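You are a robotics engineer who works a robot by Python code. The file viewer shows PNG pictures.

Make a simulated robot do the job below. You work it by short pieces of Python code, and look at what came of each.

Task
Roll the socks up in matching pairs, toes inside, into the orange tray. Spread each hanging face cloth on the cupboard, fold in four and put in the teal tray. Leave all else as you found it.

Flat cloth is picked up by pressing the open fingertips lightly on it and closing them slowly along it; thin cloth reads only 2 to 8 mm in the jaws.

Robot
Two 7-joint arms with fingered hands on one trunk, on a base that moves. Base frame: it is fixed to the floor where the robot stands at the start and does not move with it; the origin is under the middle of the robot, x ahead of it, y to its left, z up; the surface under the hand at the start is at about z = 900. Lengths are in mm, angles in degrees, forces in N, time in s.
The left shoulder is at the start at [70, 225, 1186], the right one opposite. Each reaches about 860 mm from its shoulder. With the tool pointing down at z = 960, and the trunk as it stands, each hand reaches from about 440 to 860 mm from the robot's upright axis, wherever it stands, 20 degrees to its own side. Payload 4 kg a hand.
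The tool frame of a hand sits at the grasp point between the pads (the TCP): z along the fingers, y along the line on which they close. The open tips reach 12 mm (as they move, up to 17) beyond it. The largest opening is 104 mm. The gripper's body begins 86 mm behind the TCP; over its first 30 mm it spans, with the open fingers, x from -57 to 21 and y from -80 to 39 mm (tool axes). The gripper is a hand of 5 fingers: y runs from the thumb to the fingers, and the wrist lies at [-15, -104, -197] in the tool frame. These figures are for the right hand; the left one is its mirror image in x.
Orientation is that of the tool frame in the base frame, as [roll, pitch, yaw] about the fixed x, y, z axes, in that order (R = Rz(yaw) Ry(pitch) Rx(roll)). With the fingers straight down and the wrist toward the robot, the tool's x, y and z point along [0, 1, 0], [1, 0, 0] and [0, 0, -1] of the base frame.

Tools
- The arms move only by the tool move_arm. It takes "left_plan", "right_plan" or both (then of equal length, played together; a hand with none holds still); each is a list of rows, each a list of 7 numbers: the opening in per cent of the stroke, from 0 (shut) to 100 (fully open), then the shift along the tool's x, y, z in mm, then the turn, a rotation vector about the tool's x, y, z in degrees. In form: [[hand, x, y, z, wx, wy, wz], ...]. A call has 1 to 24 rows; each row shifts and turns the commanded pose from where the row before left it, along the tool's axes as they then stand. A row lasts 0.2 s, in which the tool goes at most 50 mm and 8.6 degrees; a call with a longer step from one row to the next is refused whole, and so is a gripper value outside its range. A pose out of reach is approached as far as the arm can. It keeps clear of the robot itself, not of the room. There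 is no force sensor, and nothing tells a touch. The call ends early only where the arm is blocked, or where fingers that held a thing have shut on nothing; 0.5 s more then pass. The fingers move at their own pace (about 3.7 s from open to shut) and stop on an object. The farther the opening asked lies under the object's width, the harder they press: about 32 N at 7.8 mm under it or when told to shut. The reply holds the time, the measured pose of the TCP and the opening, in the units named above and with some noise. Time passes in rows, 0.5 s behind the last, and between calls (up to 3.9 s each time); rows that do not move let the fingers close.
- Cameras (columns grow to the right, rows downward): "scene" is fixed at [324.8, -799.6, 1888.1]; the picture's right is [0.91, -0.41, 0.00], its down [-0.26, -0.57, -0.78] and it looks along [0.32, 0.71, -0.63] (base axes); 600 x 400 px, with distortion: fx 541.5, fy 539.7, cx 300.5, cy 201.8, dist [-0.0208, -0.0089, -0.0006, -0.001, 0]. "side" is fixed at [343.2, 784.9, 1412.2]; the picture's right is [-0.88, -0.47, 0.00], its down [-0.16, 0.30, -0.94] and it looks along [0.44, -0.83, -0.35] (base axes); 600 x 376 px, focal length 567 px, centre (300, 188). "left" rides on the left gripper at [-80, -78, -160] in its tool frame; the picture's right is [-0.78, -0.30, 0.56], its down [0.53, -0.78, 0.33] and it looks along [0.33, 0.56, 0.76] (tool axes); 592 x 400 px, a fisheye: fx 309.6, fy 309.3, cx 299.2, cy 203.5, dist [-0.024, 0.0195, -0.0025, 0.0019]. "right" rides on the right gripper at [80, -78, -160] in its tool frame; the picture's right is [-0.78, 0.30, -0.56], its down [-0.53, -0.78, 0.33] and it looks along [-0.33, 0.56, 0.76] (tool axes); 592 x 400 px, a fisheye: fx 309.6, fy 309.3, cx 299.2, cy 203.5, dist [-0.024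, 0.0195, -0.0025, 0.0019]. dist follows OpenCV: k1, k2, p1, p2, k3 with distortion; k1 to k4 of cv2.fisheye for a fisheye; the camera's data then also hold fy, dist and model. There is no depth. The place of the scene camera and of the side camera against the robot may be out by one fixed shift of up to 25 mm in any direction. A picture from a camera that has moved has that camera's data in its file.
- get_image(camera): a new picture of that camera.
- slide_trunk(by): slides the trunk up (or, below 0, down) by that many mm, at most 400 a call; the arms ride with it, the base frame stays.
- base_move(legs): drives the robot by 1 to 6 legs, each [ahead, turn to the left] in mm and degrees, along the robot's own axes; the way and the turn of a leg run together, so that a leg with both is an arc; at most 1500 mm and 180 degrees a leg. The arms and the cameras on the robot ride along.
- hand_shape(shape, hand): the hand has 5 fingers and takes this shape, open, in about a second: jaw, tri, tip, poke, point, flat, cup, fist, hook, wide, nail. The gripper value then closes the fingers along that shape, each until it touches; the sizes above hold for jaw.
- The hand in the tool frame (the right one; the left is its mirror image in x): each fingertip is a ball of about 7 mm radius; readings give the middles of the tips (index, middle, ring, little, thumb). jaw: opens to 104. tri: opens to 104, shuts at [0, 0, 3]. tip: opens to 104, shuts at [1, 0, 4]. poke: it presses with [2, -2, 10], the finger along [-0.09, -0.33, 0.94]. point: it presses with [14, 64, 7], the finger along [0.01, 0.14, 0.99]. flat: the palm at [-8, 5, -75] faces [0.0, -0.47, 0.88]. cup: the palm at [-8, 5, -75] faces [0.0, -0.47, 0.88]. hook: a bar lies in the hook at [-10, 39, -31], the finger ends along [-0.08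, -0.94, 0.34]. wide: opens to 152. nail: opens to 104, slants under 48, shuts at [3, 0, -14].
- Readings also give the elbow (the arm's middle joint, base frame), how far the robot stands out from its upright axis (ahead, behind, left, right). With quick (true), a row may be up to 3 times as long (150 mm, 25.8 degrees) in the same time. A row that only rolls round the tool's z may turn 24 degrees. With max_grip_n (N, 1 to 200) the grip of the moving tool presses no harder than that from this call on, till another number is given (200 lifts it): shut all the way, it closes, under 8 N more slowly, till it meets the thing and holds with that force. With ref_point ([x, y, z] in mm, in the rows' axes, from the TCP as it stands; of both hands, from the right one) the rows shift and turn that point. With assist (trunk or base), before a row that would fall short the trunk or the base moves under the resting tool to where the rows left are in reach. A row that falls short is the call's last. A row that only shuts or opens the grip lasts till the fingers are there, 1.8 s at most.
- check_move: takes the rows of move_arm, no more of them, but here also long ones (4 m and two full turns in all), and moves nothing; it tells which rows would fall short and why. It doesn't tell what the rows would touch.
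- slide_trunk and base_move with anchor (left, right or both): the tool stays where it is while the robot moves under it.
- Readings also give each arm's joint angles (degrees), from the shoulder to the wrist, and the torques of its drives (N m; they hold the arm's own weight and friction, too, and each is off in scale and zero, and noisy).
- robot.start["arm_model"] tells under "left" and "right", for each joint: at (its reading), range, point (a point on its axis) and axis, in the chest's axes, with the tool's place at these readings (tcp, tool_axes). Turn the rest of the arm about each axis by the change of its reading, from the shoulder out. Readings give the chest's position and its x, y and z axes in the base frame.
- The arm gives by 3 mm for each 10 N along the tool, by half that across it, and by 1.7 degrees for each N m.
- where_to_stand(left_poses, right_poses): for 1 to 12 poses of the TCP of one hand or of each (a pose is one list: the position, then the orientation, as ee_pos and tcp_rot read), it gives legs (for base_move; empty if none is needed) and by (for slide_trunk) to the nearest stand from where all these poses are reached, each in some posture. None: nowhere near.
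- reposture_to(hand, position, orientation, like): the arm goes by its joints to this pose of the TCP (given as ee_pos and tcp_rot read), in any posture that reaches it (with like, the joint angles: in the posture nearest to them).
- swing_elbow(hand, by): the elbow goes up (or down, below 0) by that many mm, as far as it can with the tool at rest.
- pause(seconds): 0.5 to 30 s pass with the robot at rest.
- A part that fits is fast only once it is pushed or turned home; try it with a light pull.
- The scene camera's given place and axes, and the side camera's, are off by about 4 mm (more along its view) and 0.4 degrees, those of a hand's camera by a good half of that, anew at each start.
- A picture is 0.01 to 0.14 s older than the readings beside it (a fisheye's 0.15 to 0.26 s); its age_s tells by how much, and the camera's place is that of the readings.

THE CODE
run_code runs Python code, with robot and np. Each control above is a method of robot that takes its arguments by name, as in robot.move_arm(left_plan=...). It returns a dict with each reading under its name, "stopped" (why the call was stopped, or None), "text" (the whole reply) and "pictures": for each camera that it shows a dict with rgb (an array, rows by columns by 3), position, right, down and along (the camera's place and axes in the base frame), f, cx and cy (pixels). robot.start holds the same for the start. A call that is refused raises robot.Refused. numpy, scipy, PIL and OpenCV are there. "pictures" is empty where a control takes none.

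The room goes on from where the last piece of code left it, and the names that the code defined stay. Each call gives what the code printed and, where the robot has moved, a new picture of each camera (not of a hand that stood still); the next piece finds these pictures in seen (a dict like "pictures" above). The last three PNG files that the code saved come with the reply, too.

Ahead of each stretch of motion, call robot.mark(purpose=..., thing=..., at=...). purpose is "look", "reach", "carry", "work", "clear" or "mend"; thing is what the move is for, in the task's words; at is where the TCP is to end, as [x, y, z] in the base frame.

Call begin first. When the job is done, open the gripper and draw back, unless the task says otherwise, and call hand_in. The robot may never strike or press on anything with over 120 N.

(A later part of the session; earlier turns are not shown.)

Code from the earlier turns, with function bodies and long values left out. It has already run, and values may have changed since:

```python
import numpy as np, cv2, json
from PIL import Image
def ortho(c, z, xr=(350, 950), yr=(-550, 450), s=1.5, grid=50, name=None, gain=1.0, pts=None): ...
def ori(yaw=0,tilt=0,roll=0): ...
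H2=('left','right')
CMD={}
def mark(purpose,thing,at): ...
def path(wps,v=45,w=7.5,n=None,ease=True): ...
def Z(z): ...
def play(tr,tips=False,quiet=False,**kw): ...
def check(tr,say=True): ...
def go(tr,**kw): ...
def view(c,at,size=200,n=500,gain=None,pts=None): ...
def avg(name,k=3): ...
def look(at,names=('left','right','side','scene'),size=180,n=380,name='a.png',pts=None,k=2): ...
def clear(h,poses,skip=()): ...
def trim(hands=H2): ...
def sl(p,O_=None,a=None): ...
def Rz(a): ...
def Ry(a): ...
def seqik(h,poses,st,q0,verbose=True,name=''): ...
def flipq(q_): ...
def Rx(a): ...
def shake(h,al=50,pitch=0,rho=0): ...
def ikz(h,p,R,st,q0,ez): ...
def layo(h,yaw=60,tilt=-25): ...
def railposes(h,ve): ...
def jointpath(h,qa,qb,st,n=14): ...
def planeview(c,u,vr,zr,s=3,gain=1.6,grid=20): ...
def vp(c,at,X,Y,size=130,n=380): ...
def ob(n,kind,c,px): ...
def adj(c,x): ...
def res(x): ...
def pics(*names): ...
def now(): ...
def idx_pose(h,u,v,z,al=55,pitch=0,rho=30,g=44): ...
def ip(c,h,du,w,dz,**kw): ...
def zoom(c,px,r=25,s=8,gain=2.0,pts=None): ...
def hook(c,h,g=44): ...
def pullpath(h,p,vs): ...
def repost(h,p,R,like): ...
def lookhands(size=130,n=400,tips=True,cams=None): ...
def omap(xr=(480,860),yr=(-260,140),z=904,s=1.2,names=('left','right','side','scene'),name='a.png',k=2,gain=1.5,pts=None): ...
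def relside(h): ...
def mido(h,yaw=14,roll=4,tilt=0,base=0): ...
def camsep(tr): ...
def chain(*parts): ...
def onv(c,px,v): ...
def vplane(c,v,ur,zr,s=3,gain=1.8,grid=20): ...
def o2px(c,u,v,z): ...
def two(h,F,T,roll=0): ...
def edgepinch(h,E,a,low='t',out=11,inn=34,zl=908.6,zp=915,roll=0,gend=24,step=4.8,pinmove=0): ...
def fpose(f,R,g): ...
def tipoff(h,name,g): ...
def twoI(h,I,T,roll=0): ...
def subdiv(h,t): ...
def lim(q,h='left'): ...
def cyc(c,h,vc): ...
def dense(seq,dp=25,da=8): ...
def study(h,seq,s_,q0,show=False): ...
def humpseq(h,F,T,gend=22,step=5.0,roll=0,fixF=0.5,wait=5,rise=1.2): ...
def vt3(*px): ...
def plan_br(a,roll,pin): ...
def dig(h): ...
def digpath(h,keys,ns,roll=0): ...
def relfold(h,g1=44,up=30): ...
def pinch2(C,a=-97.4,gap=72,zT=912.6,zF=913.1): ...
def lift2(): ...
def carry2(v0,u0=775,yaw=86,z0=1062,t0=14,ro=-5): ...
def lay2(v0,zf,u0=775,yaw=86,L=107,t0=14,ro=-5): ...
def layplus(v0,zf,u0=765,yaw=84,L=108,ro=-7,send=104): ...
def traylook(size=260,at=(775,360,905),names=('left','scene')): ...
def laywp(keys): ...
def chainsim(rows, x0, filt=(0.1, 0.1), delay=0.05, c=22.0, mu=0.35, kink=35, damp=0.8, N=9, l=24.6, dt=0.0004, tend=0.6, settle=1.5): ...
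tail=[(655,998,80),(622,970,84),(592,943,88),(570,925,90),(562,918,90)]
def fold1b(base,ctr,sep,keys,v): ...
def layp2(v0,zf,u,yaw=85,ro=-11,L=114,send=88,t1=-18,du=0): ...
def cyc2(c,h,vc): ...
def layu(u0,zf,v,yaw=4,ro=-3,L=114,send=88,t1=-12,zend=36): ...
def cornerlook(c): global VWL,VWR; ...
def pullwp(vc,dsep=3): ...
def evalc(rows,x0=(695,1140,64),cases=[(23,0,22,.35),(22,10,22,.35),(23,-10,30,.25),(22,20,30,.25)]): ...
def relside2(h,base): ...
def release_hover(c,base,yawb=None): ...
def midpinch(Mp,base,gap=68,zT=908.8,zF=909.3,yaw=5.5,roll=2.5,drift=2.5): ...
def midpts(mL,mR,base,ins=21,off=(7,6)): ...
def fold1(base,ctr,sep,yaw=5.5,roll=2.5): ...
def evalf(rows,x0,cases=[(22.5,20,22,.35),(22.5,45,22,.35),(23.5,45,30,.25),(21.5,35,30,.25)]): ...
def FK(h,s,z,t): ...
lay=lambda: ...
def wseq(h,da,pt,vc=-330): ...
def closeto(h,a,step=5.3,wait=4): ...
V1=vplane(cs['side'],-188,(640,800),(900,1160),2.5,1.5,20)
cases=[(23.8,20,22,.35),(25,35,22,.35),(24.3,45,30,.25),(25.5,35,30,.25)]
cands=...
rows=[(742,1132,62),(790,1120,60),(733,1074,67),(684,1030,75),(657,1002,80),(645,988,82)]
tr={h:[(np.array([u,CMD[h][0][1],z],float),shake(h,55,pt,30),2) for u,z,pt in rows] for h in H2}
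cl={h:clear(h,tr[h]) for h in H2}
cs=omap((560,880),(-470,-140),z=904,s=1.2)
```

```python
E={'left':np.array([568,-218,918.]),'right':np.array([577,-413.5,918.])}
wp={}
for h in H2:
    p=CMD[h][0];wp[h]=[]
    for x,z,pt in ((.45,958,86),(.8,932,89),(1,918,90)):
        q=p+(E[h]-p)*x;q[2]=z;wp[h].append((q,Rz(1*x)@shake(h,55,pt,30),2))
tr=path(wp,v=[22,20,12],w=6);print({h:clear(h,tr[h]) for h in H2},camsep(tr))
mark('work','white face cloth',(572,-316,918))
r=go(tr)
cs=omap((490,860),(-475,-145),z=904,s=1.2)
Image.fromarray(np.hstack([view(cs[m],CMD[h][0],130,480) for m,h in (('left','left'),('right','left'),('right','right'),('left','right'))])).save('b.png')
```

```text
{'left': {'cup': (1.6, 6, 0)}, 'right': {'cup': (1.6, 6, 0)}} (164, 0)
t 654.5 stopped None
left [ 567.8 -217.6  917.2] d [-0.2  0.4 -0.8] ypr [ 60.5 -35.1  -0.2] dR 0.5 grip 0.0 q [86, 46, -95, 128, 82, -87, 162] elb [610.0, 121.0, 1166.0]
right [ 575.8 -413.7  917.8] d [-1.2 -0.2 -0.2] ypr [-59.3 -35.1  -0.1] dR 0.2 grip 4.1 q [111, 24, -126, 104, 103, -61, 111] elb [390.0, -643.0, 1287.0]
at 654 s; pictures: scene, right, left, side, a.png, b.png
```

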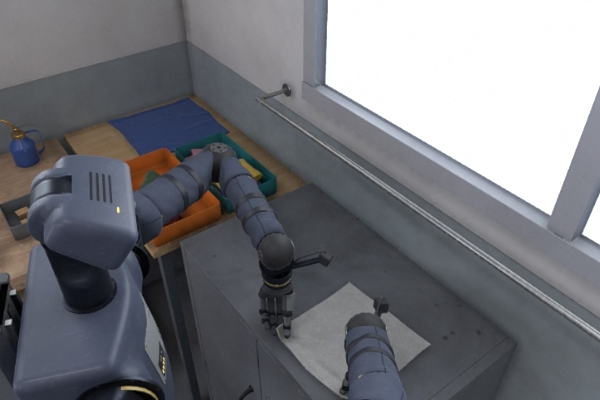

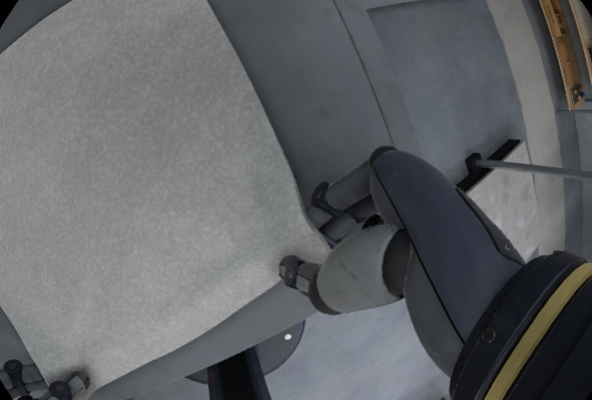

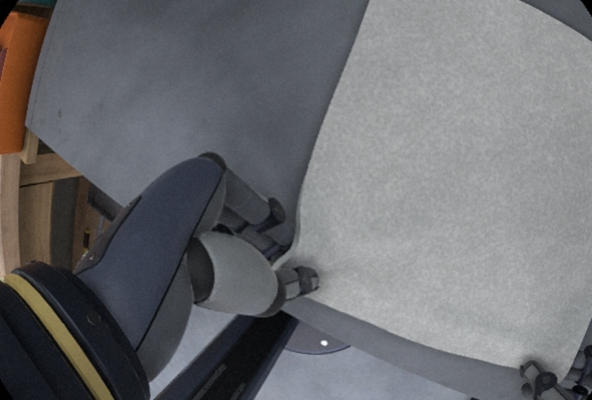

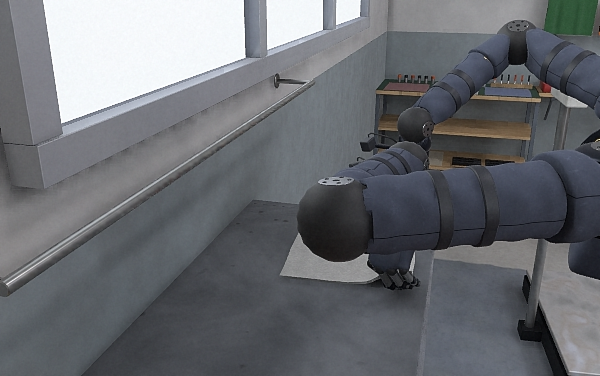

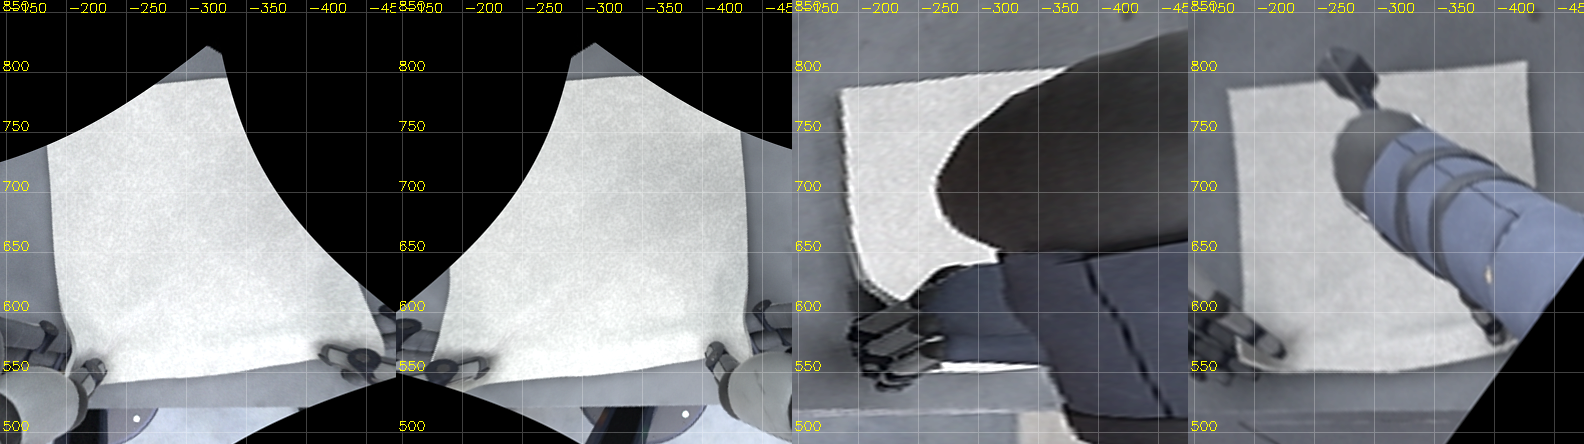

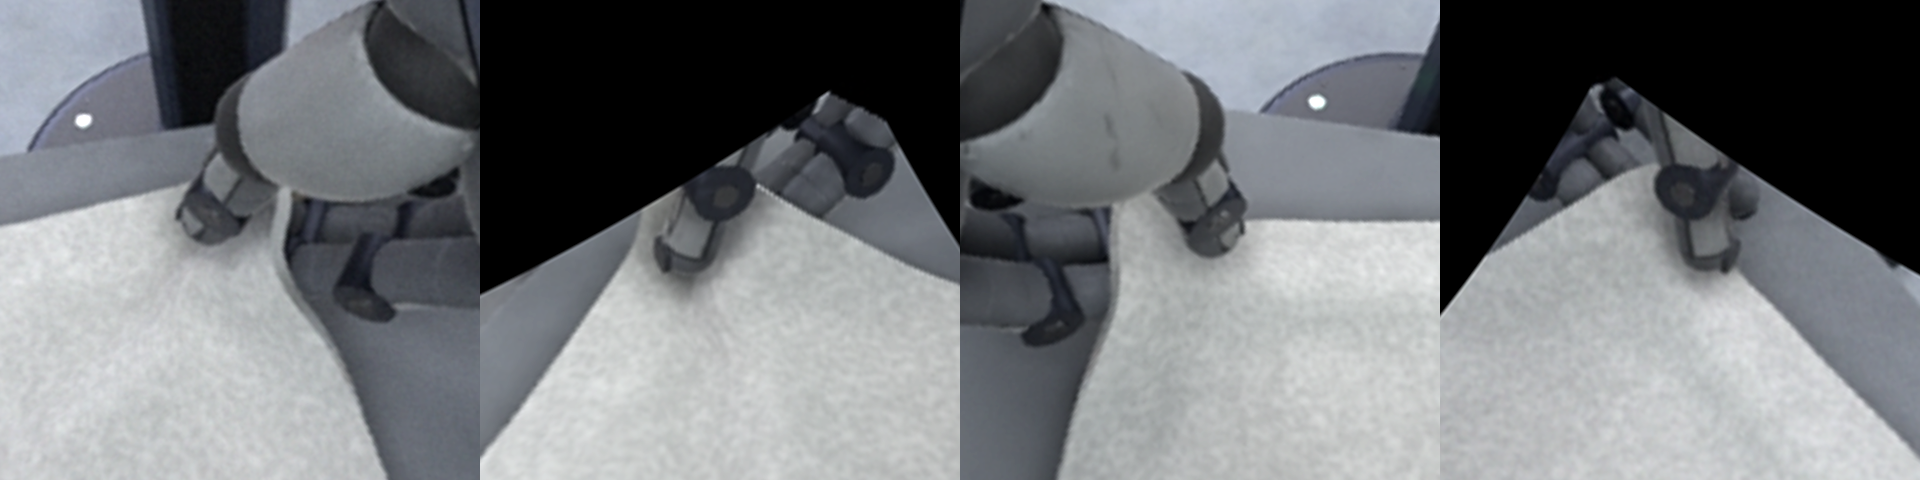

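```python
tr=release_hover((670,-315),5)
print({h:clear(h,tr[h]) for h in H2},camsep(tr),len(tr['left']))
mark('clear','white face cloth',(670,-315,980))
r=go(tr)
cs=omap((500,850),(-475,-145),z=904,s=1.9,gain=1.2)
```

```text
{'left': {'cup': (2.2, 0, 0)}, 'right': {'cup': (2.2, 0, 5)}} (79, 16) 18
t 658.6 stopped None
left [ 661.4 -211.7  979.8] d [ 0.4  0.6 -0.2] ypr [-3.  -0.2 -1.9] dR 0.2 grip 52.2 q [98, 46, -101, 130, 54, -88, 104] elb [610.0, 119.0, 1217.0]
right [ 678.4 -417.4  980.4] d [-0.6  0.3  0.4] ypr [12.9 -0.   2. ] dR 0.1 grip 53.3 q [113, 28, -121, 104, 76, -38, 54] elb [371.0, -659.0, 1293.0]
at 659 s; pictures: scene, right, left, side, a.png
```

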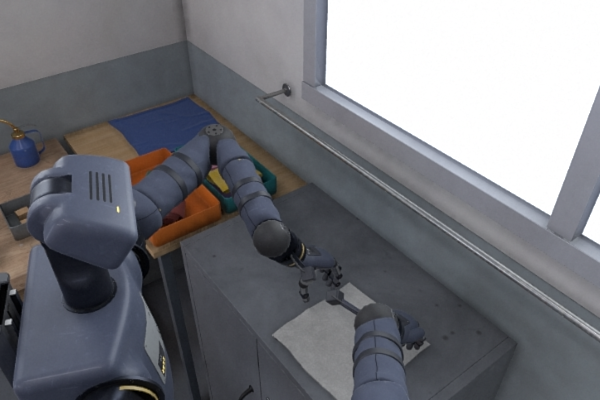

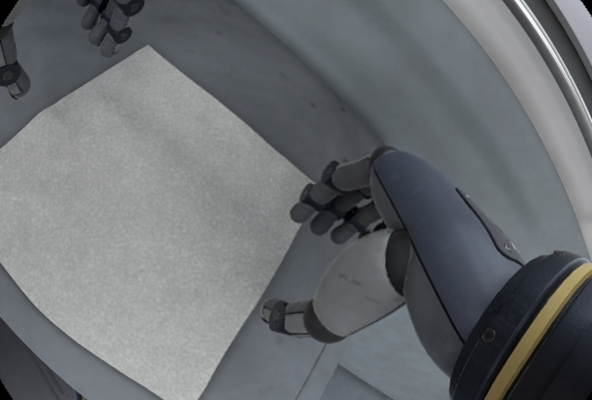

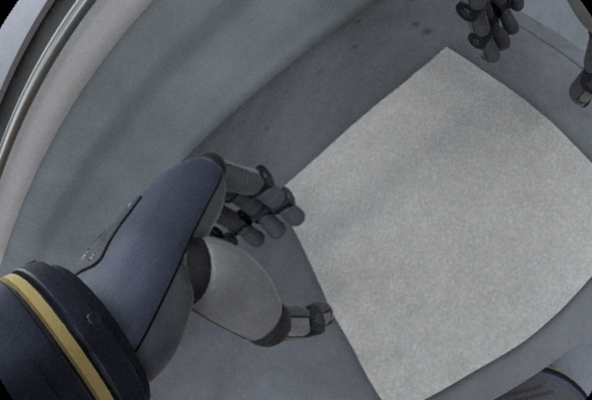

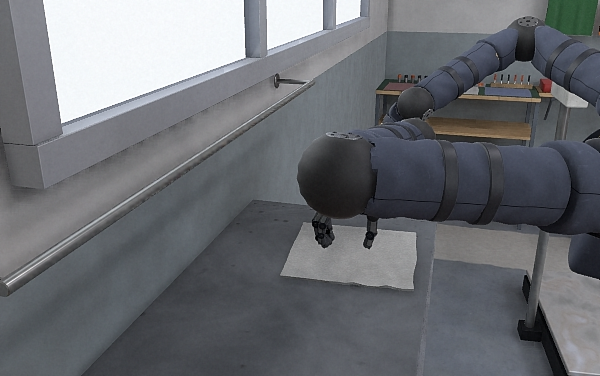

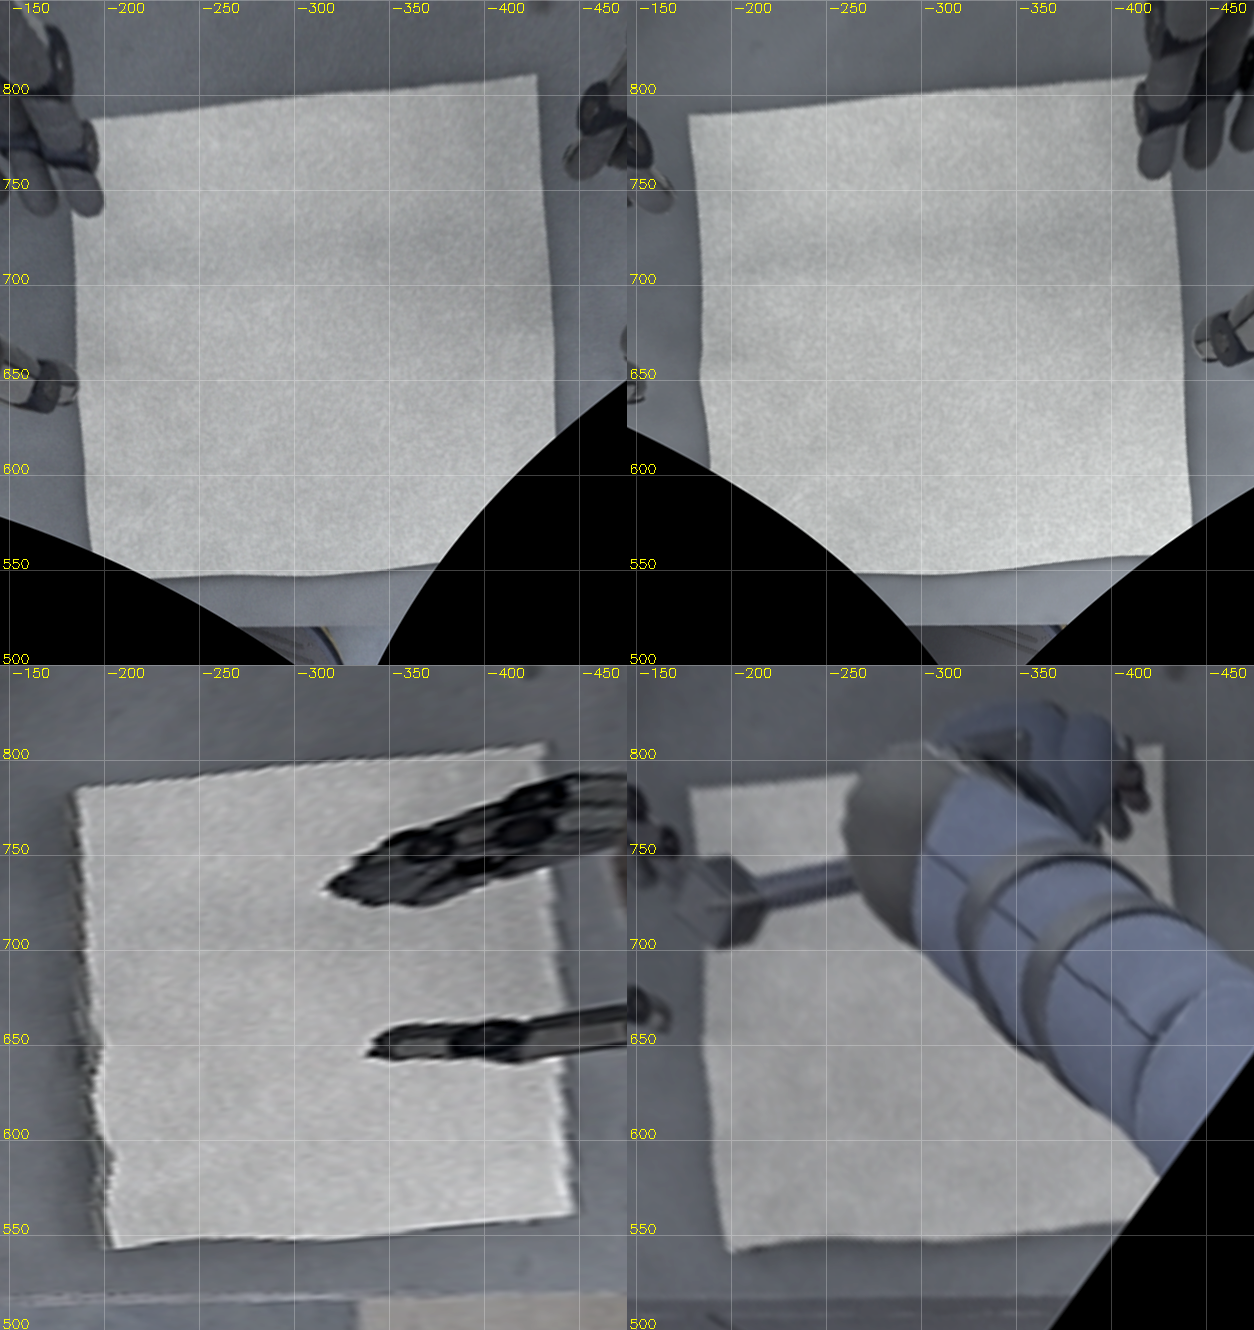

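```python
trim();base=4.6
Mp=midpts((665,-186),(686,-436.5),base,off=(8,6));print(Mp,np.linalg.norm(Mp['left']-Mp['right']))
tr=midpinch(Mp,base)
print({h:clear(h,tr[h]) for h in H2},camsep(tr),len(tr['left']))
mark('reach','white face cloth',(682,-311,912))
r=go(tr,max_grip_n=8)
cs=omap((500,850),(-475,-145),z=904,s=1.9,gain=1.2)
```

```text
{'left': array([ 674.65840844, -206.29076505]), 'right': array([ 690.29649586, -415.08645001])} 209.38048579892714
{'left': {'cup': (-0.4, 15, 20)}, 'right': {'cup': (-0.4, 15, 20)}} (80, 3) 22
t 663.5 stopped None
left [ 674.8 -203.7  913. ] d [ 0.4 -0.1 -0.6] ypr [-1.   5.1 -2.5] dR 0.1 grip 17.8 q [90, 45, -108, 129, 37, -87, 111] elb [613.0, 116.0, 1179.0]
right [ 690.2 -417.5  914.1] d [-0.3  0.2  0.5] ypr [10.3  5.1  2.5] dR 0.2 grip 17.0 q [102, 29, -120, 103, 51, -37, 71] elb [384.0, -667.0, 1235.0]
at 664 s; pictures: scene, right, left, side, a.png
```

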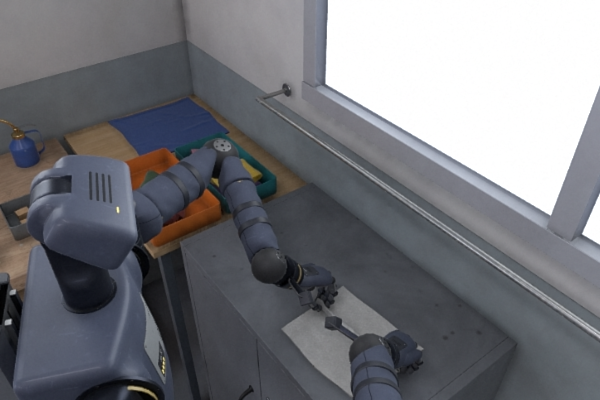

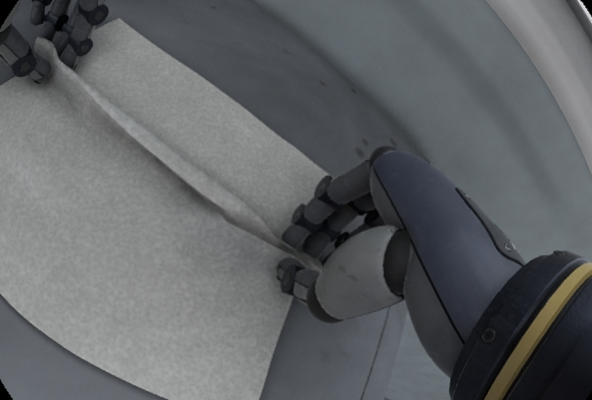

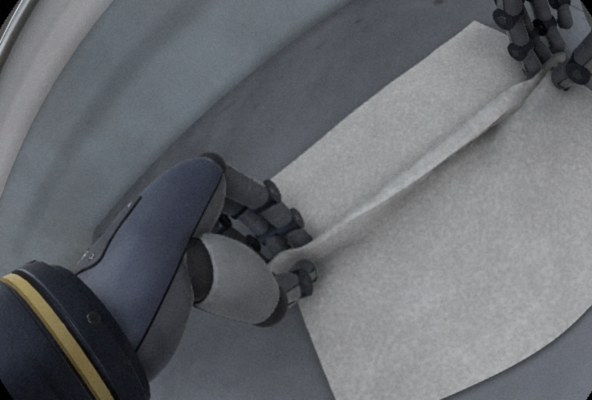

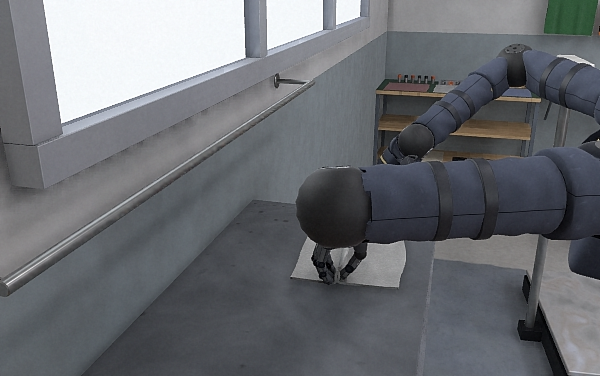

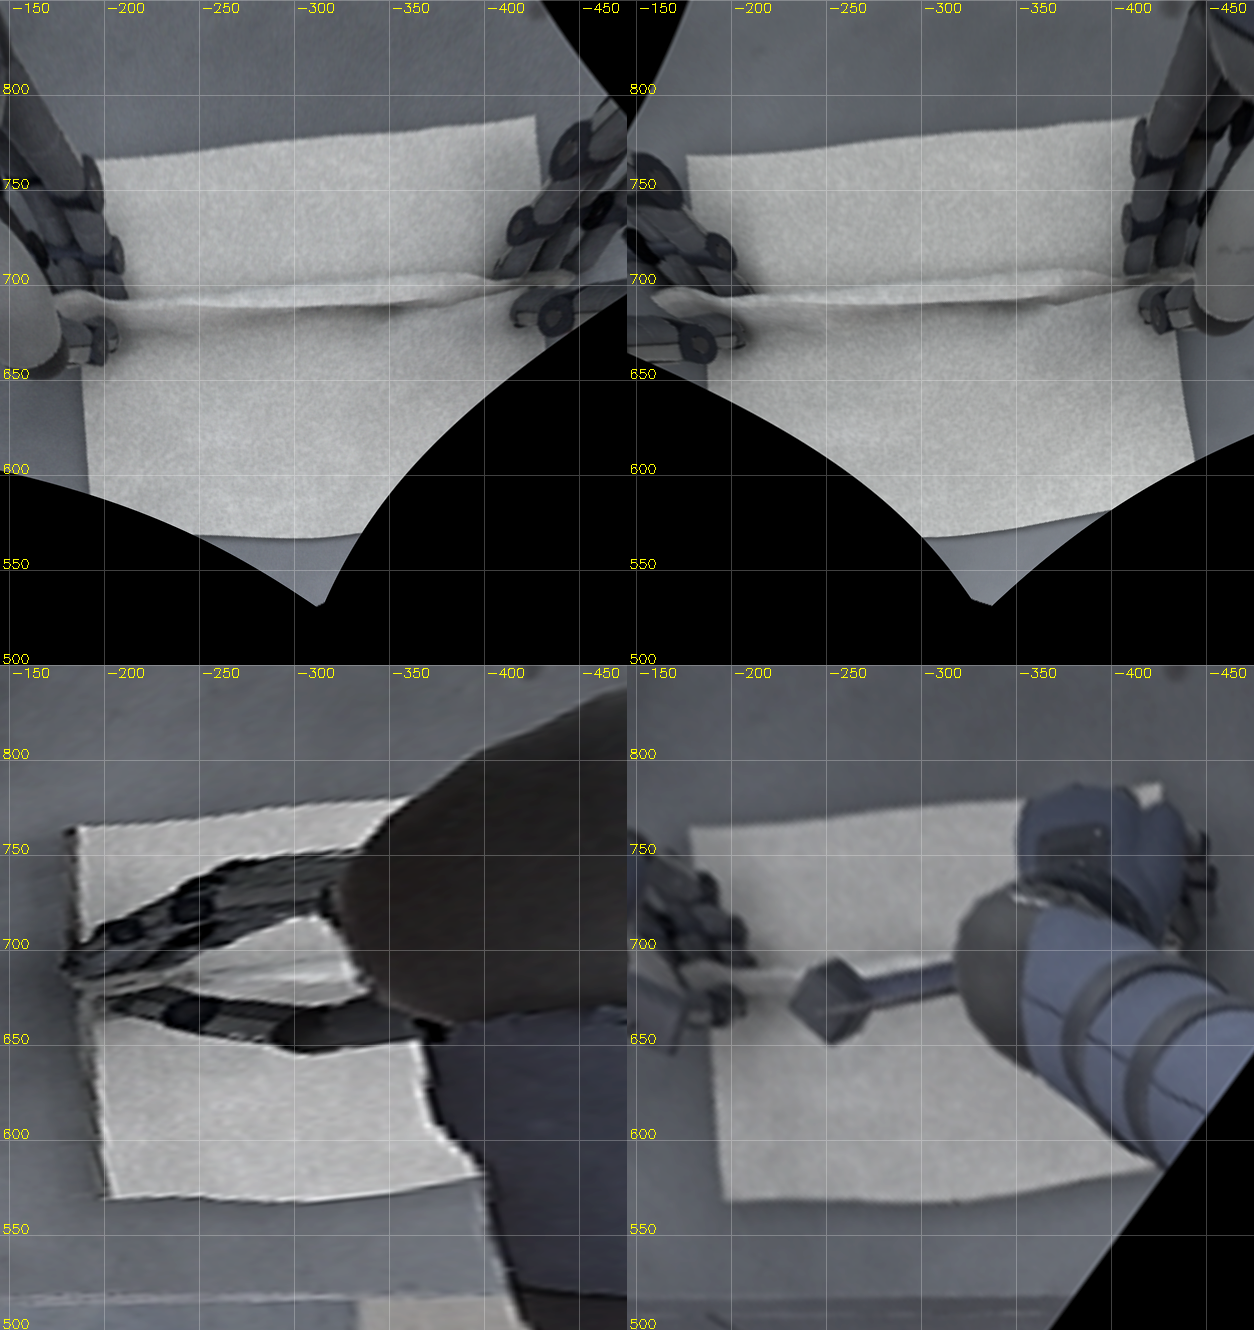

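```python
sep=np.linalg.norm(CMD['left'][0]-CMD['right'][0]);SEP=sep+1;print(sep)
FC=np.array([646,-313.5,0.])
P0={h:CMD[h] for h in H2}
wp={h:[(P0[h][0]+Z(1),P0[h][1],2),(P0[h][0]+Z(8),P0[h][1],2),FK(h,52,985,2),FK(h,84,1030,0),FK(h,100,1043,0)] for h in H2}
tr=path(wp,v=[.5,4,18,18,10])
rows=[(171,1038,6),(104,998,6),(55,963,7),(27,940,10),(8,926,12),(0,921.5,12)]
full={h:tr[h]+[FK(h,*k) for k in rows] for h in H2}
print({h:clear(h,full[h]) for h in H2},camsep(full));check(full)
mark('work','white face cloth',FC+Z(921))
r=go(tr)
```

```text
214.71569555979866
{'left': {'cup': (1.4, 0, 20)}, 'right': {'cup': (1.4, 0, 20), 'rail': (17.6, 14, 32)}} (85, 11)
20 rows: every row is in reach
t 666.8 stopped None
left [ 738.1 -198.1 1042.6] d [ 1.1 -0.1 -0.4] ypr [-1.  -0.1 -2.5] dR 0.1 grip 8.1 q [105, 49, -98, 117, 63, -84, 89] elb [598.0, 136.0, 1243.0]
right [ 754.3 -412.3 1042.9] d [-0.1  0.7 -0.1] ypr [10.3  0.   2.3] dR 0.3 grip 8.9 q [113, 20, -115, 84, 94, -44, 38] elb [402.0, -621.0, 1303.0]
at 667 s; pictures: scene, right, left, side
```

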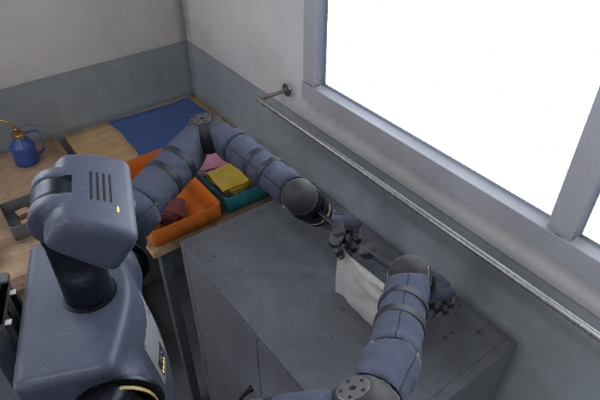

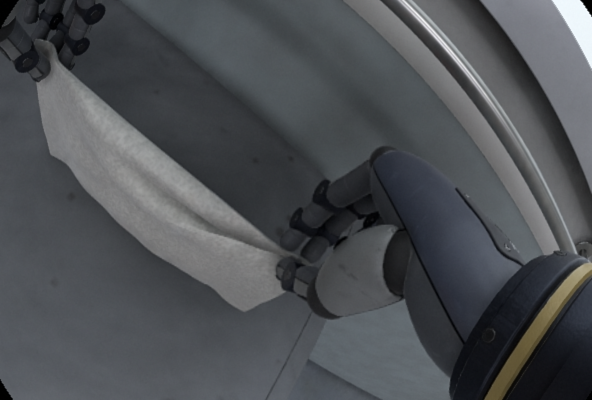

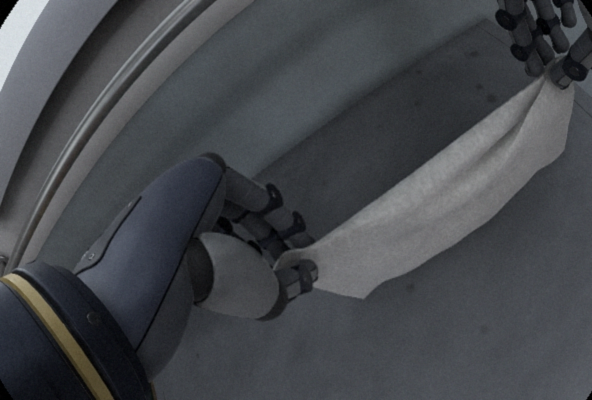

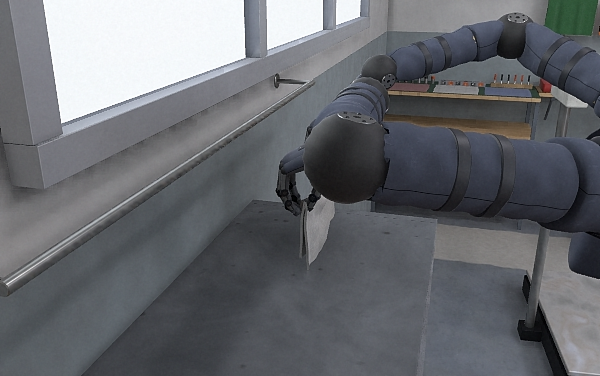

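```python
cs,row=look((746,-305,985),size=300,n=480,k=1)
Image.fromarray(vplane(cs['side'],-178,(670,810),(890,1060),4,1.5,10)).save('b.png')
```

```text
at 669 s; pictures: a.png, b.png
```

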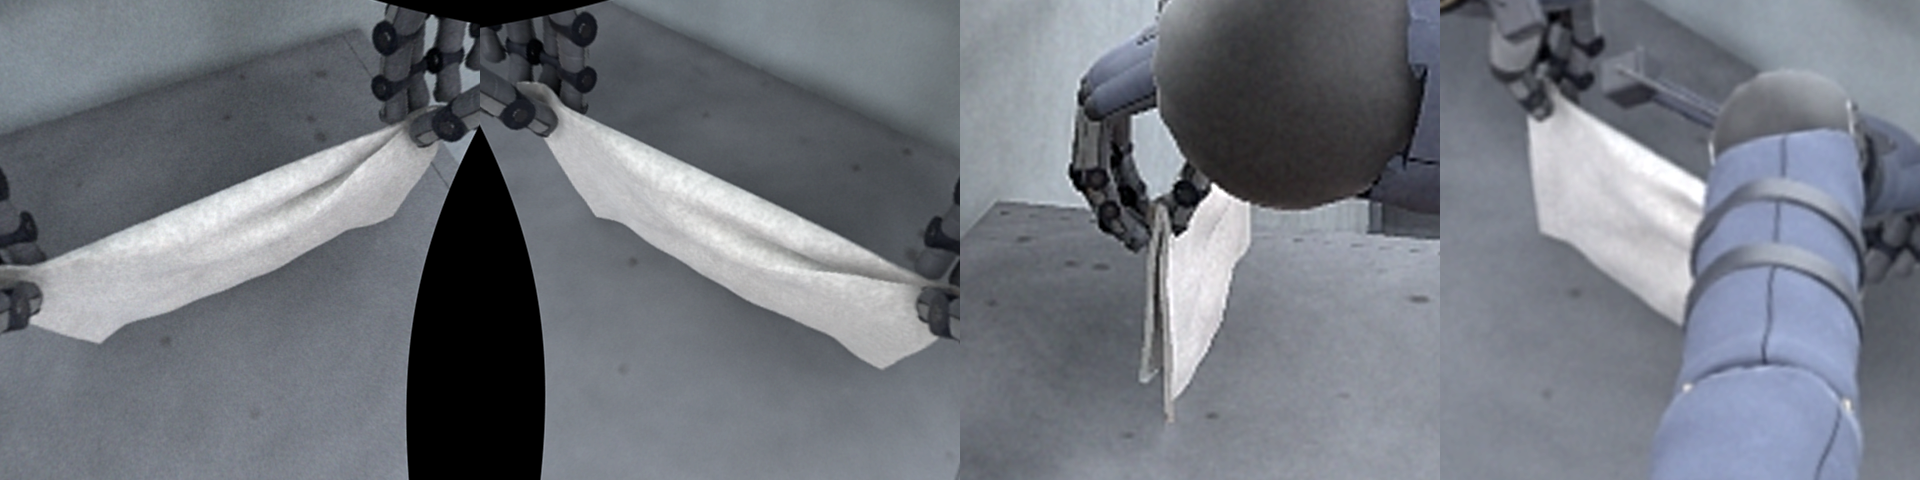

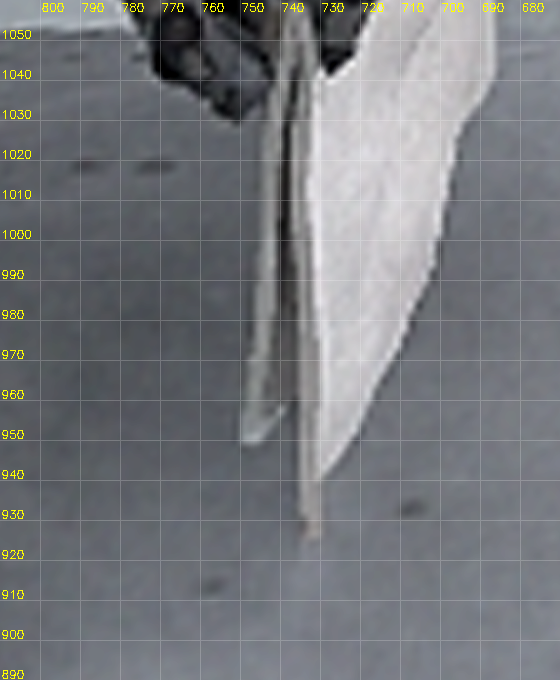

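```python
print('near right',vt3((392,215),(885,368)));print('near left',vt3((100,343),(598,217),(1170,422),(1540,232)))
```

```text
near right (array([ 747.6, -442.5,  917.2]), [0.9, 0.9])
near left (array([ 733.8, -190.3,  917.5]), [0.8, 1.5, 1.7, 1.6])
at 669 s; pictures: none, as the robot has not moved
```

```python
rows=[(171,1040,6),(103,1000,6),(54,964,7),(27,940,10),(8,926,12),(0,921.5,12)]
tr={h:[FK(h,*k) for k in rows] for h in H2};print({h:clear(h,tr[h]) for h in H2},camsep(tr))
mark('work','white face cloth',FC+Z(921))
r=go(tr,quick=True)
cs=omap((570,810),(-465,-155),z=907,s=2.4,k=3,gain=1.25)
Image.fromarray(np.hstack([view(cs['scene'],(730,-420,912),140,640),view(cs['scene'],(745,-290,912),200,640),view(cs['side'],(700,-190,912),160,640)])).save('b.png')
```

```text
{'left': {'cup': (8.2, 5, 20)}, 'right': {'cup': (8.2, 5, 20), 'rail': (15.9, 0, 32)}} (89, 0)
t 670.6 stopped None
left [ 638.  -205.6  920.1] d [ 0.6  0.4 -1.4] ypr [-1.1 11.7 -2.5] dR 0.4 grip 8.1 q [88, 41, -110, 137, 29, -99, 120] elb [620.0, 93.0, 1170.0]
right [ 655.7 -420.3  921.6] d [1.1 0.7 0.1] ypr [10.1 11.9  2.5] dR 0.1 grip 8.1 q [99, 37, -119, 115, 32, -41, 83] elb [352.0, -697.0, 1221.0]
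at 671 s; pictures: scene, right, left, side, a.png, b.png
```

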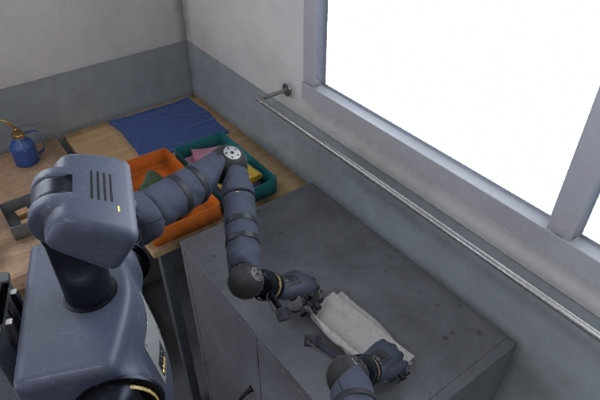

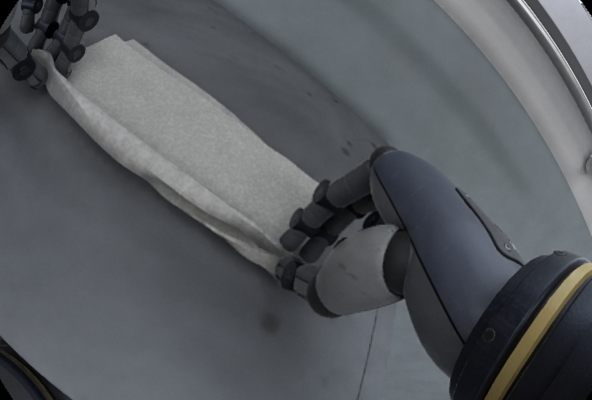

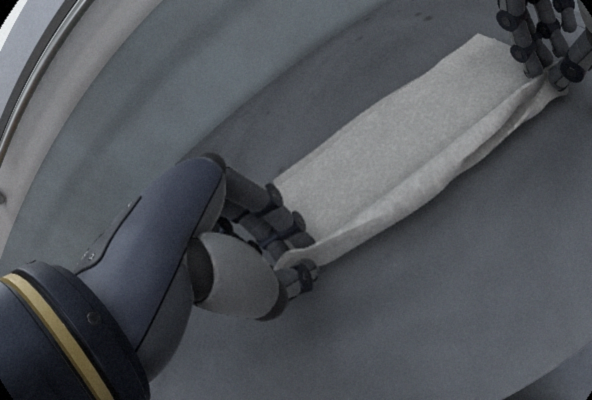

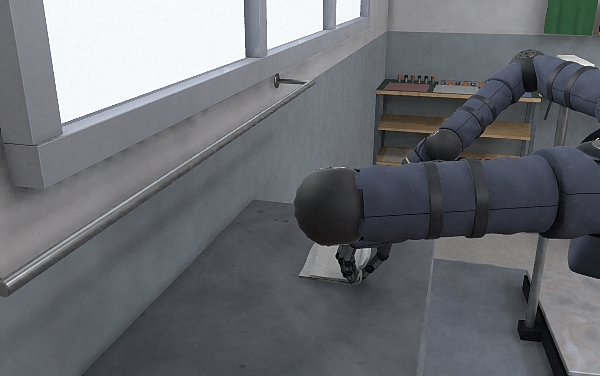

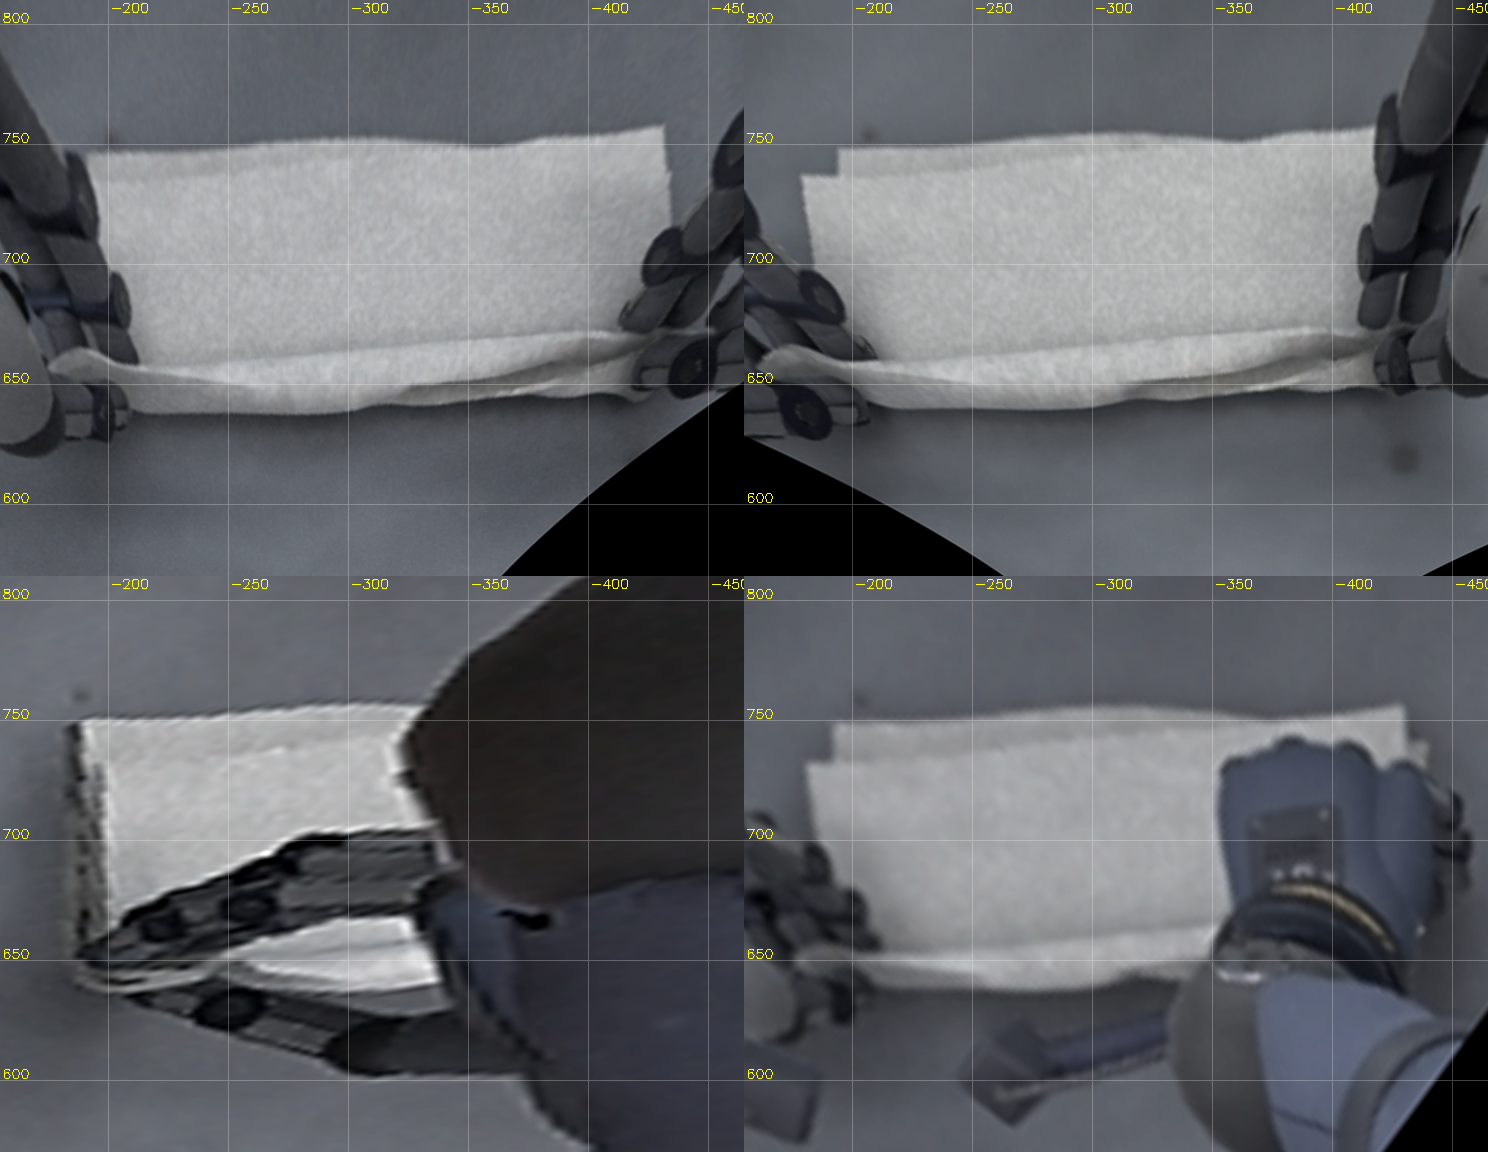

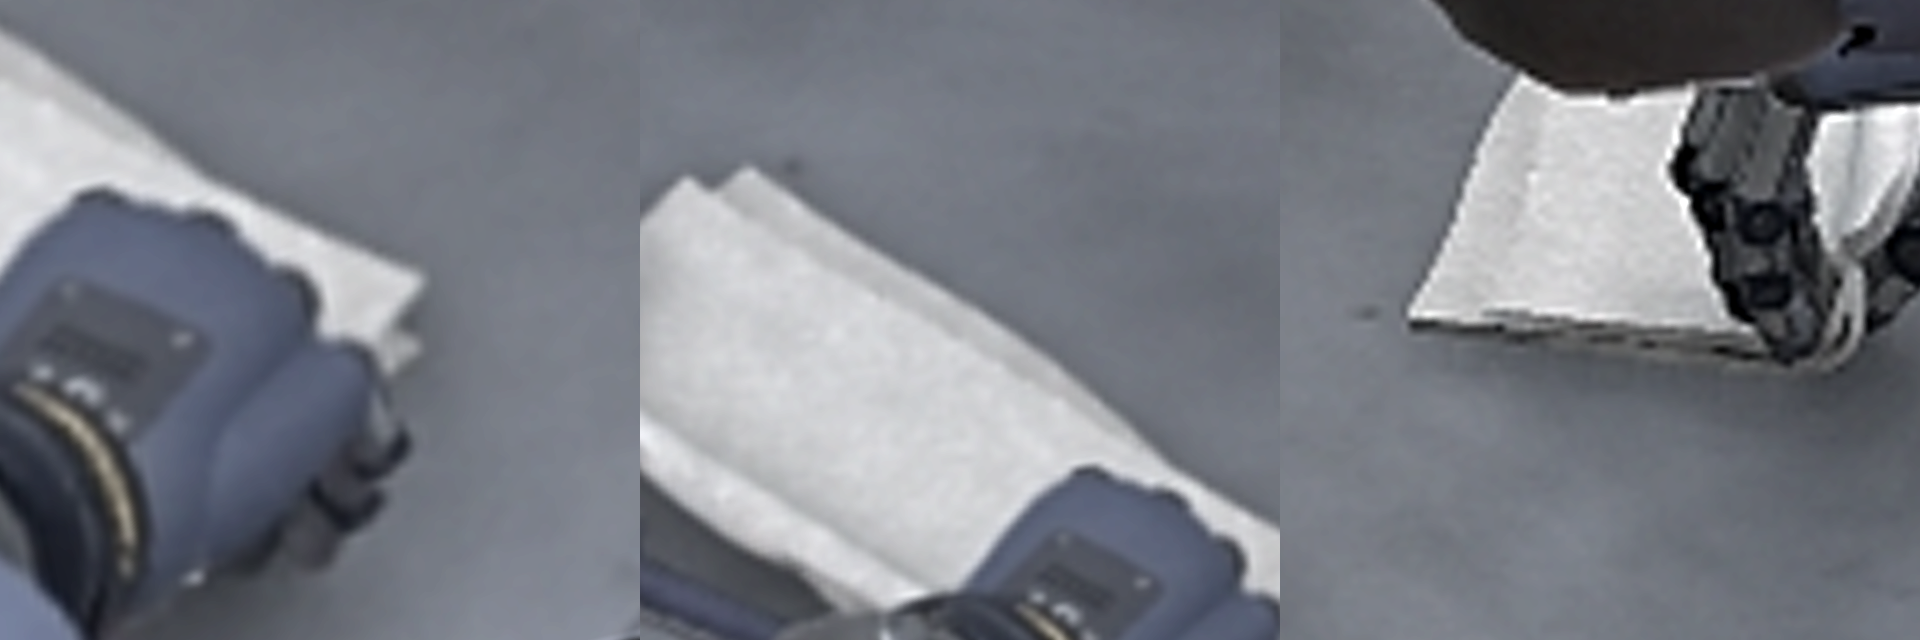

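```python
t1={h:relfold(h) for h in H2}
tr=chain(lambda:t1,lambda:path({'left':[((665,-245,985),ori(-44),56),((683,-304,985),ori(-86),57)],'right':[((650,-505,1000),ori(-10,-6,6),44),((650,-595,1035),ori(-32,-6,16),44)]},w=8))
print(camsep(tr),{h:clear(h,tr[h]) for h in H2})
mark('clear','white face cloth',t1['left'][-1][0]);assert check(tr)
r=play(t1,quiet=True)
cs0={m:avg(m,2) for m in ('left','right')}
mark('reach','white face cloth',(683,-304,985))
r=play({h:tr[h][7:] for h in H2})
cs=omap((570,810),(-470,-150),z=908,s=2.4,k=3,gain=1.25)
Image.fromarray(np.hstack([ortho(cs0[m],908,(570,810),(-470,-150),2.4,50,None,1.25) for m in cs0])).save('b.png')
```

```text
(87, 3) {'left': {'cup': (7.5, 0, 20)}, 'right': {'cup': (7.5, 0, 20)}}
19 rows: every row is in reach
t 675.4 stopped None
left [ 682.6 -304.8  984. ] d [-0.4 -0.8 -1. ] ypr [-86.4   0.1  -0.3] dR 0.5 grip 56.2 q [95, 43, -98, 103, 98, -48, -9] elb [618.0, 102.0, 1208.0]
right [ 649.7 -595.1 1035.3] d [-0.3 -0.1  0.3] ypr [-32.1  -6.   15.9] dR 0.1 grip 44.0 q [119, 50, -121, 104, 81, -52, 76] elb [261.0, -729.0, 1288.0]
at 675 s; pictures: scene, right, left, side, a.png, b.png
```

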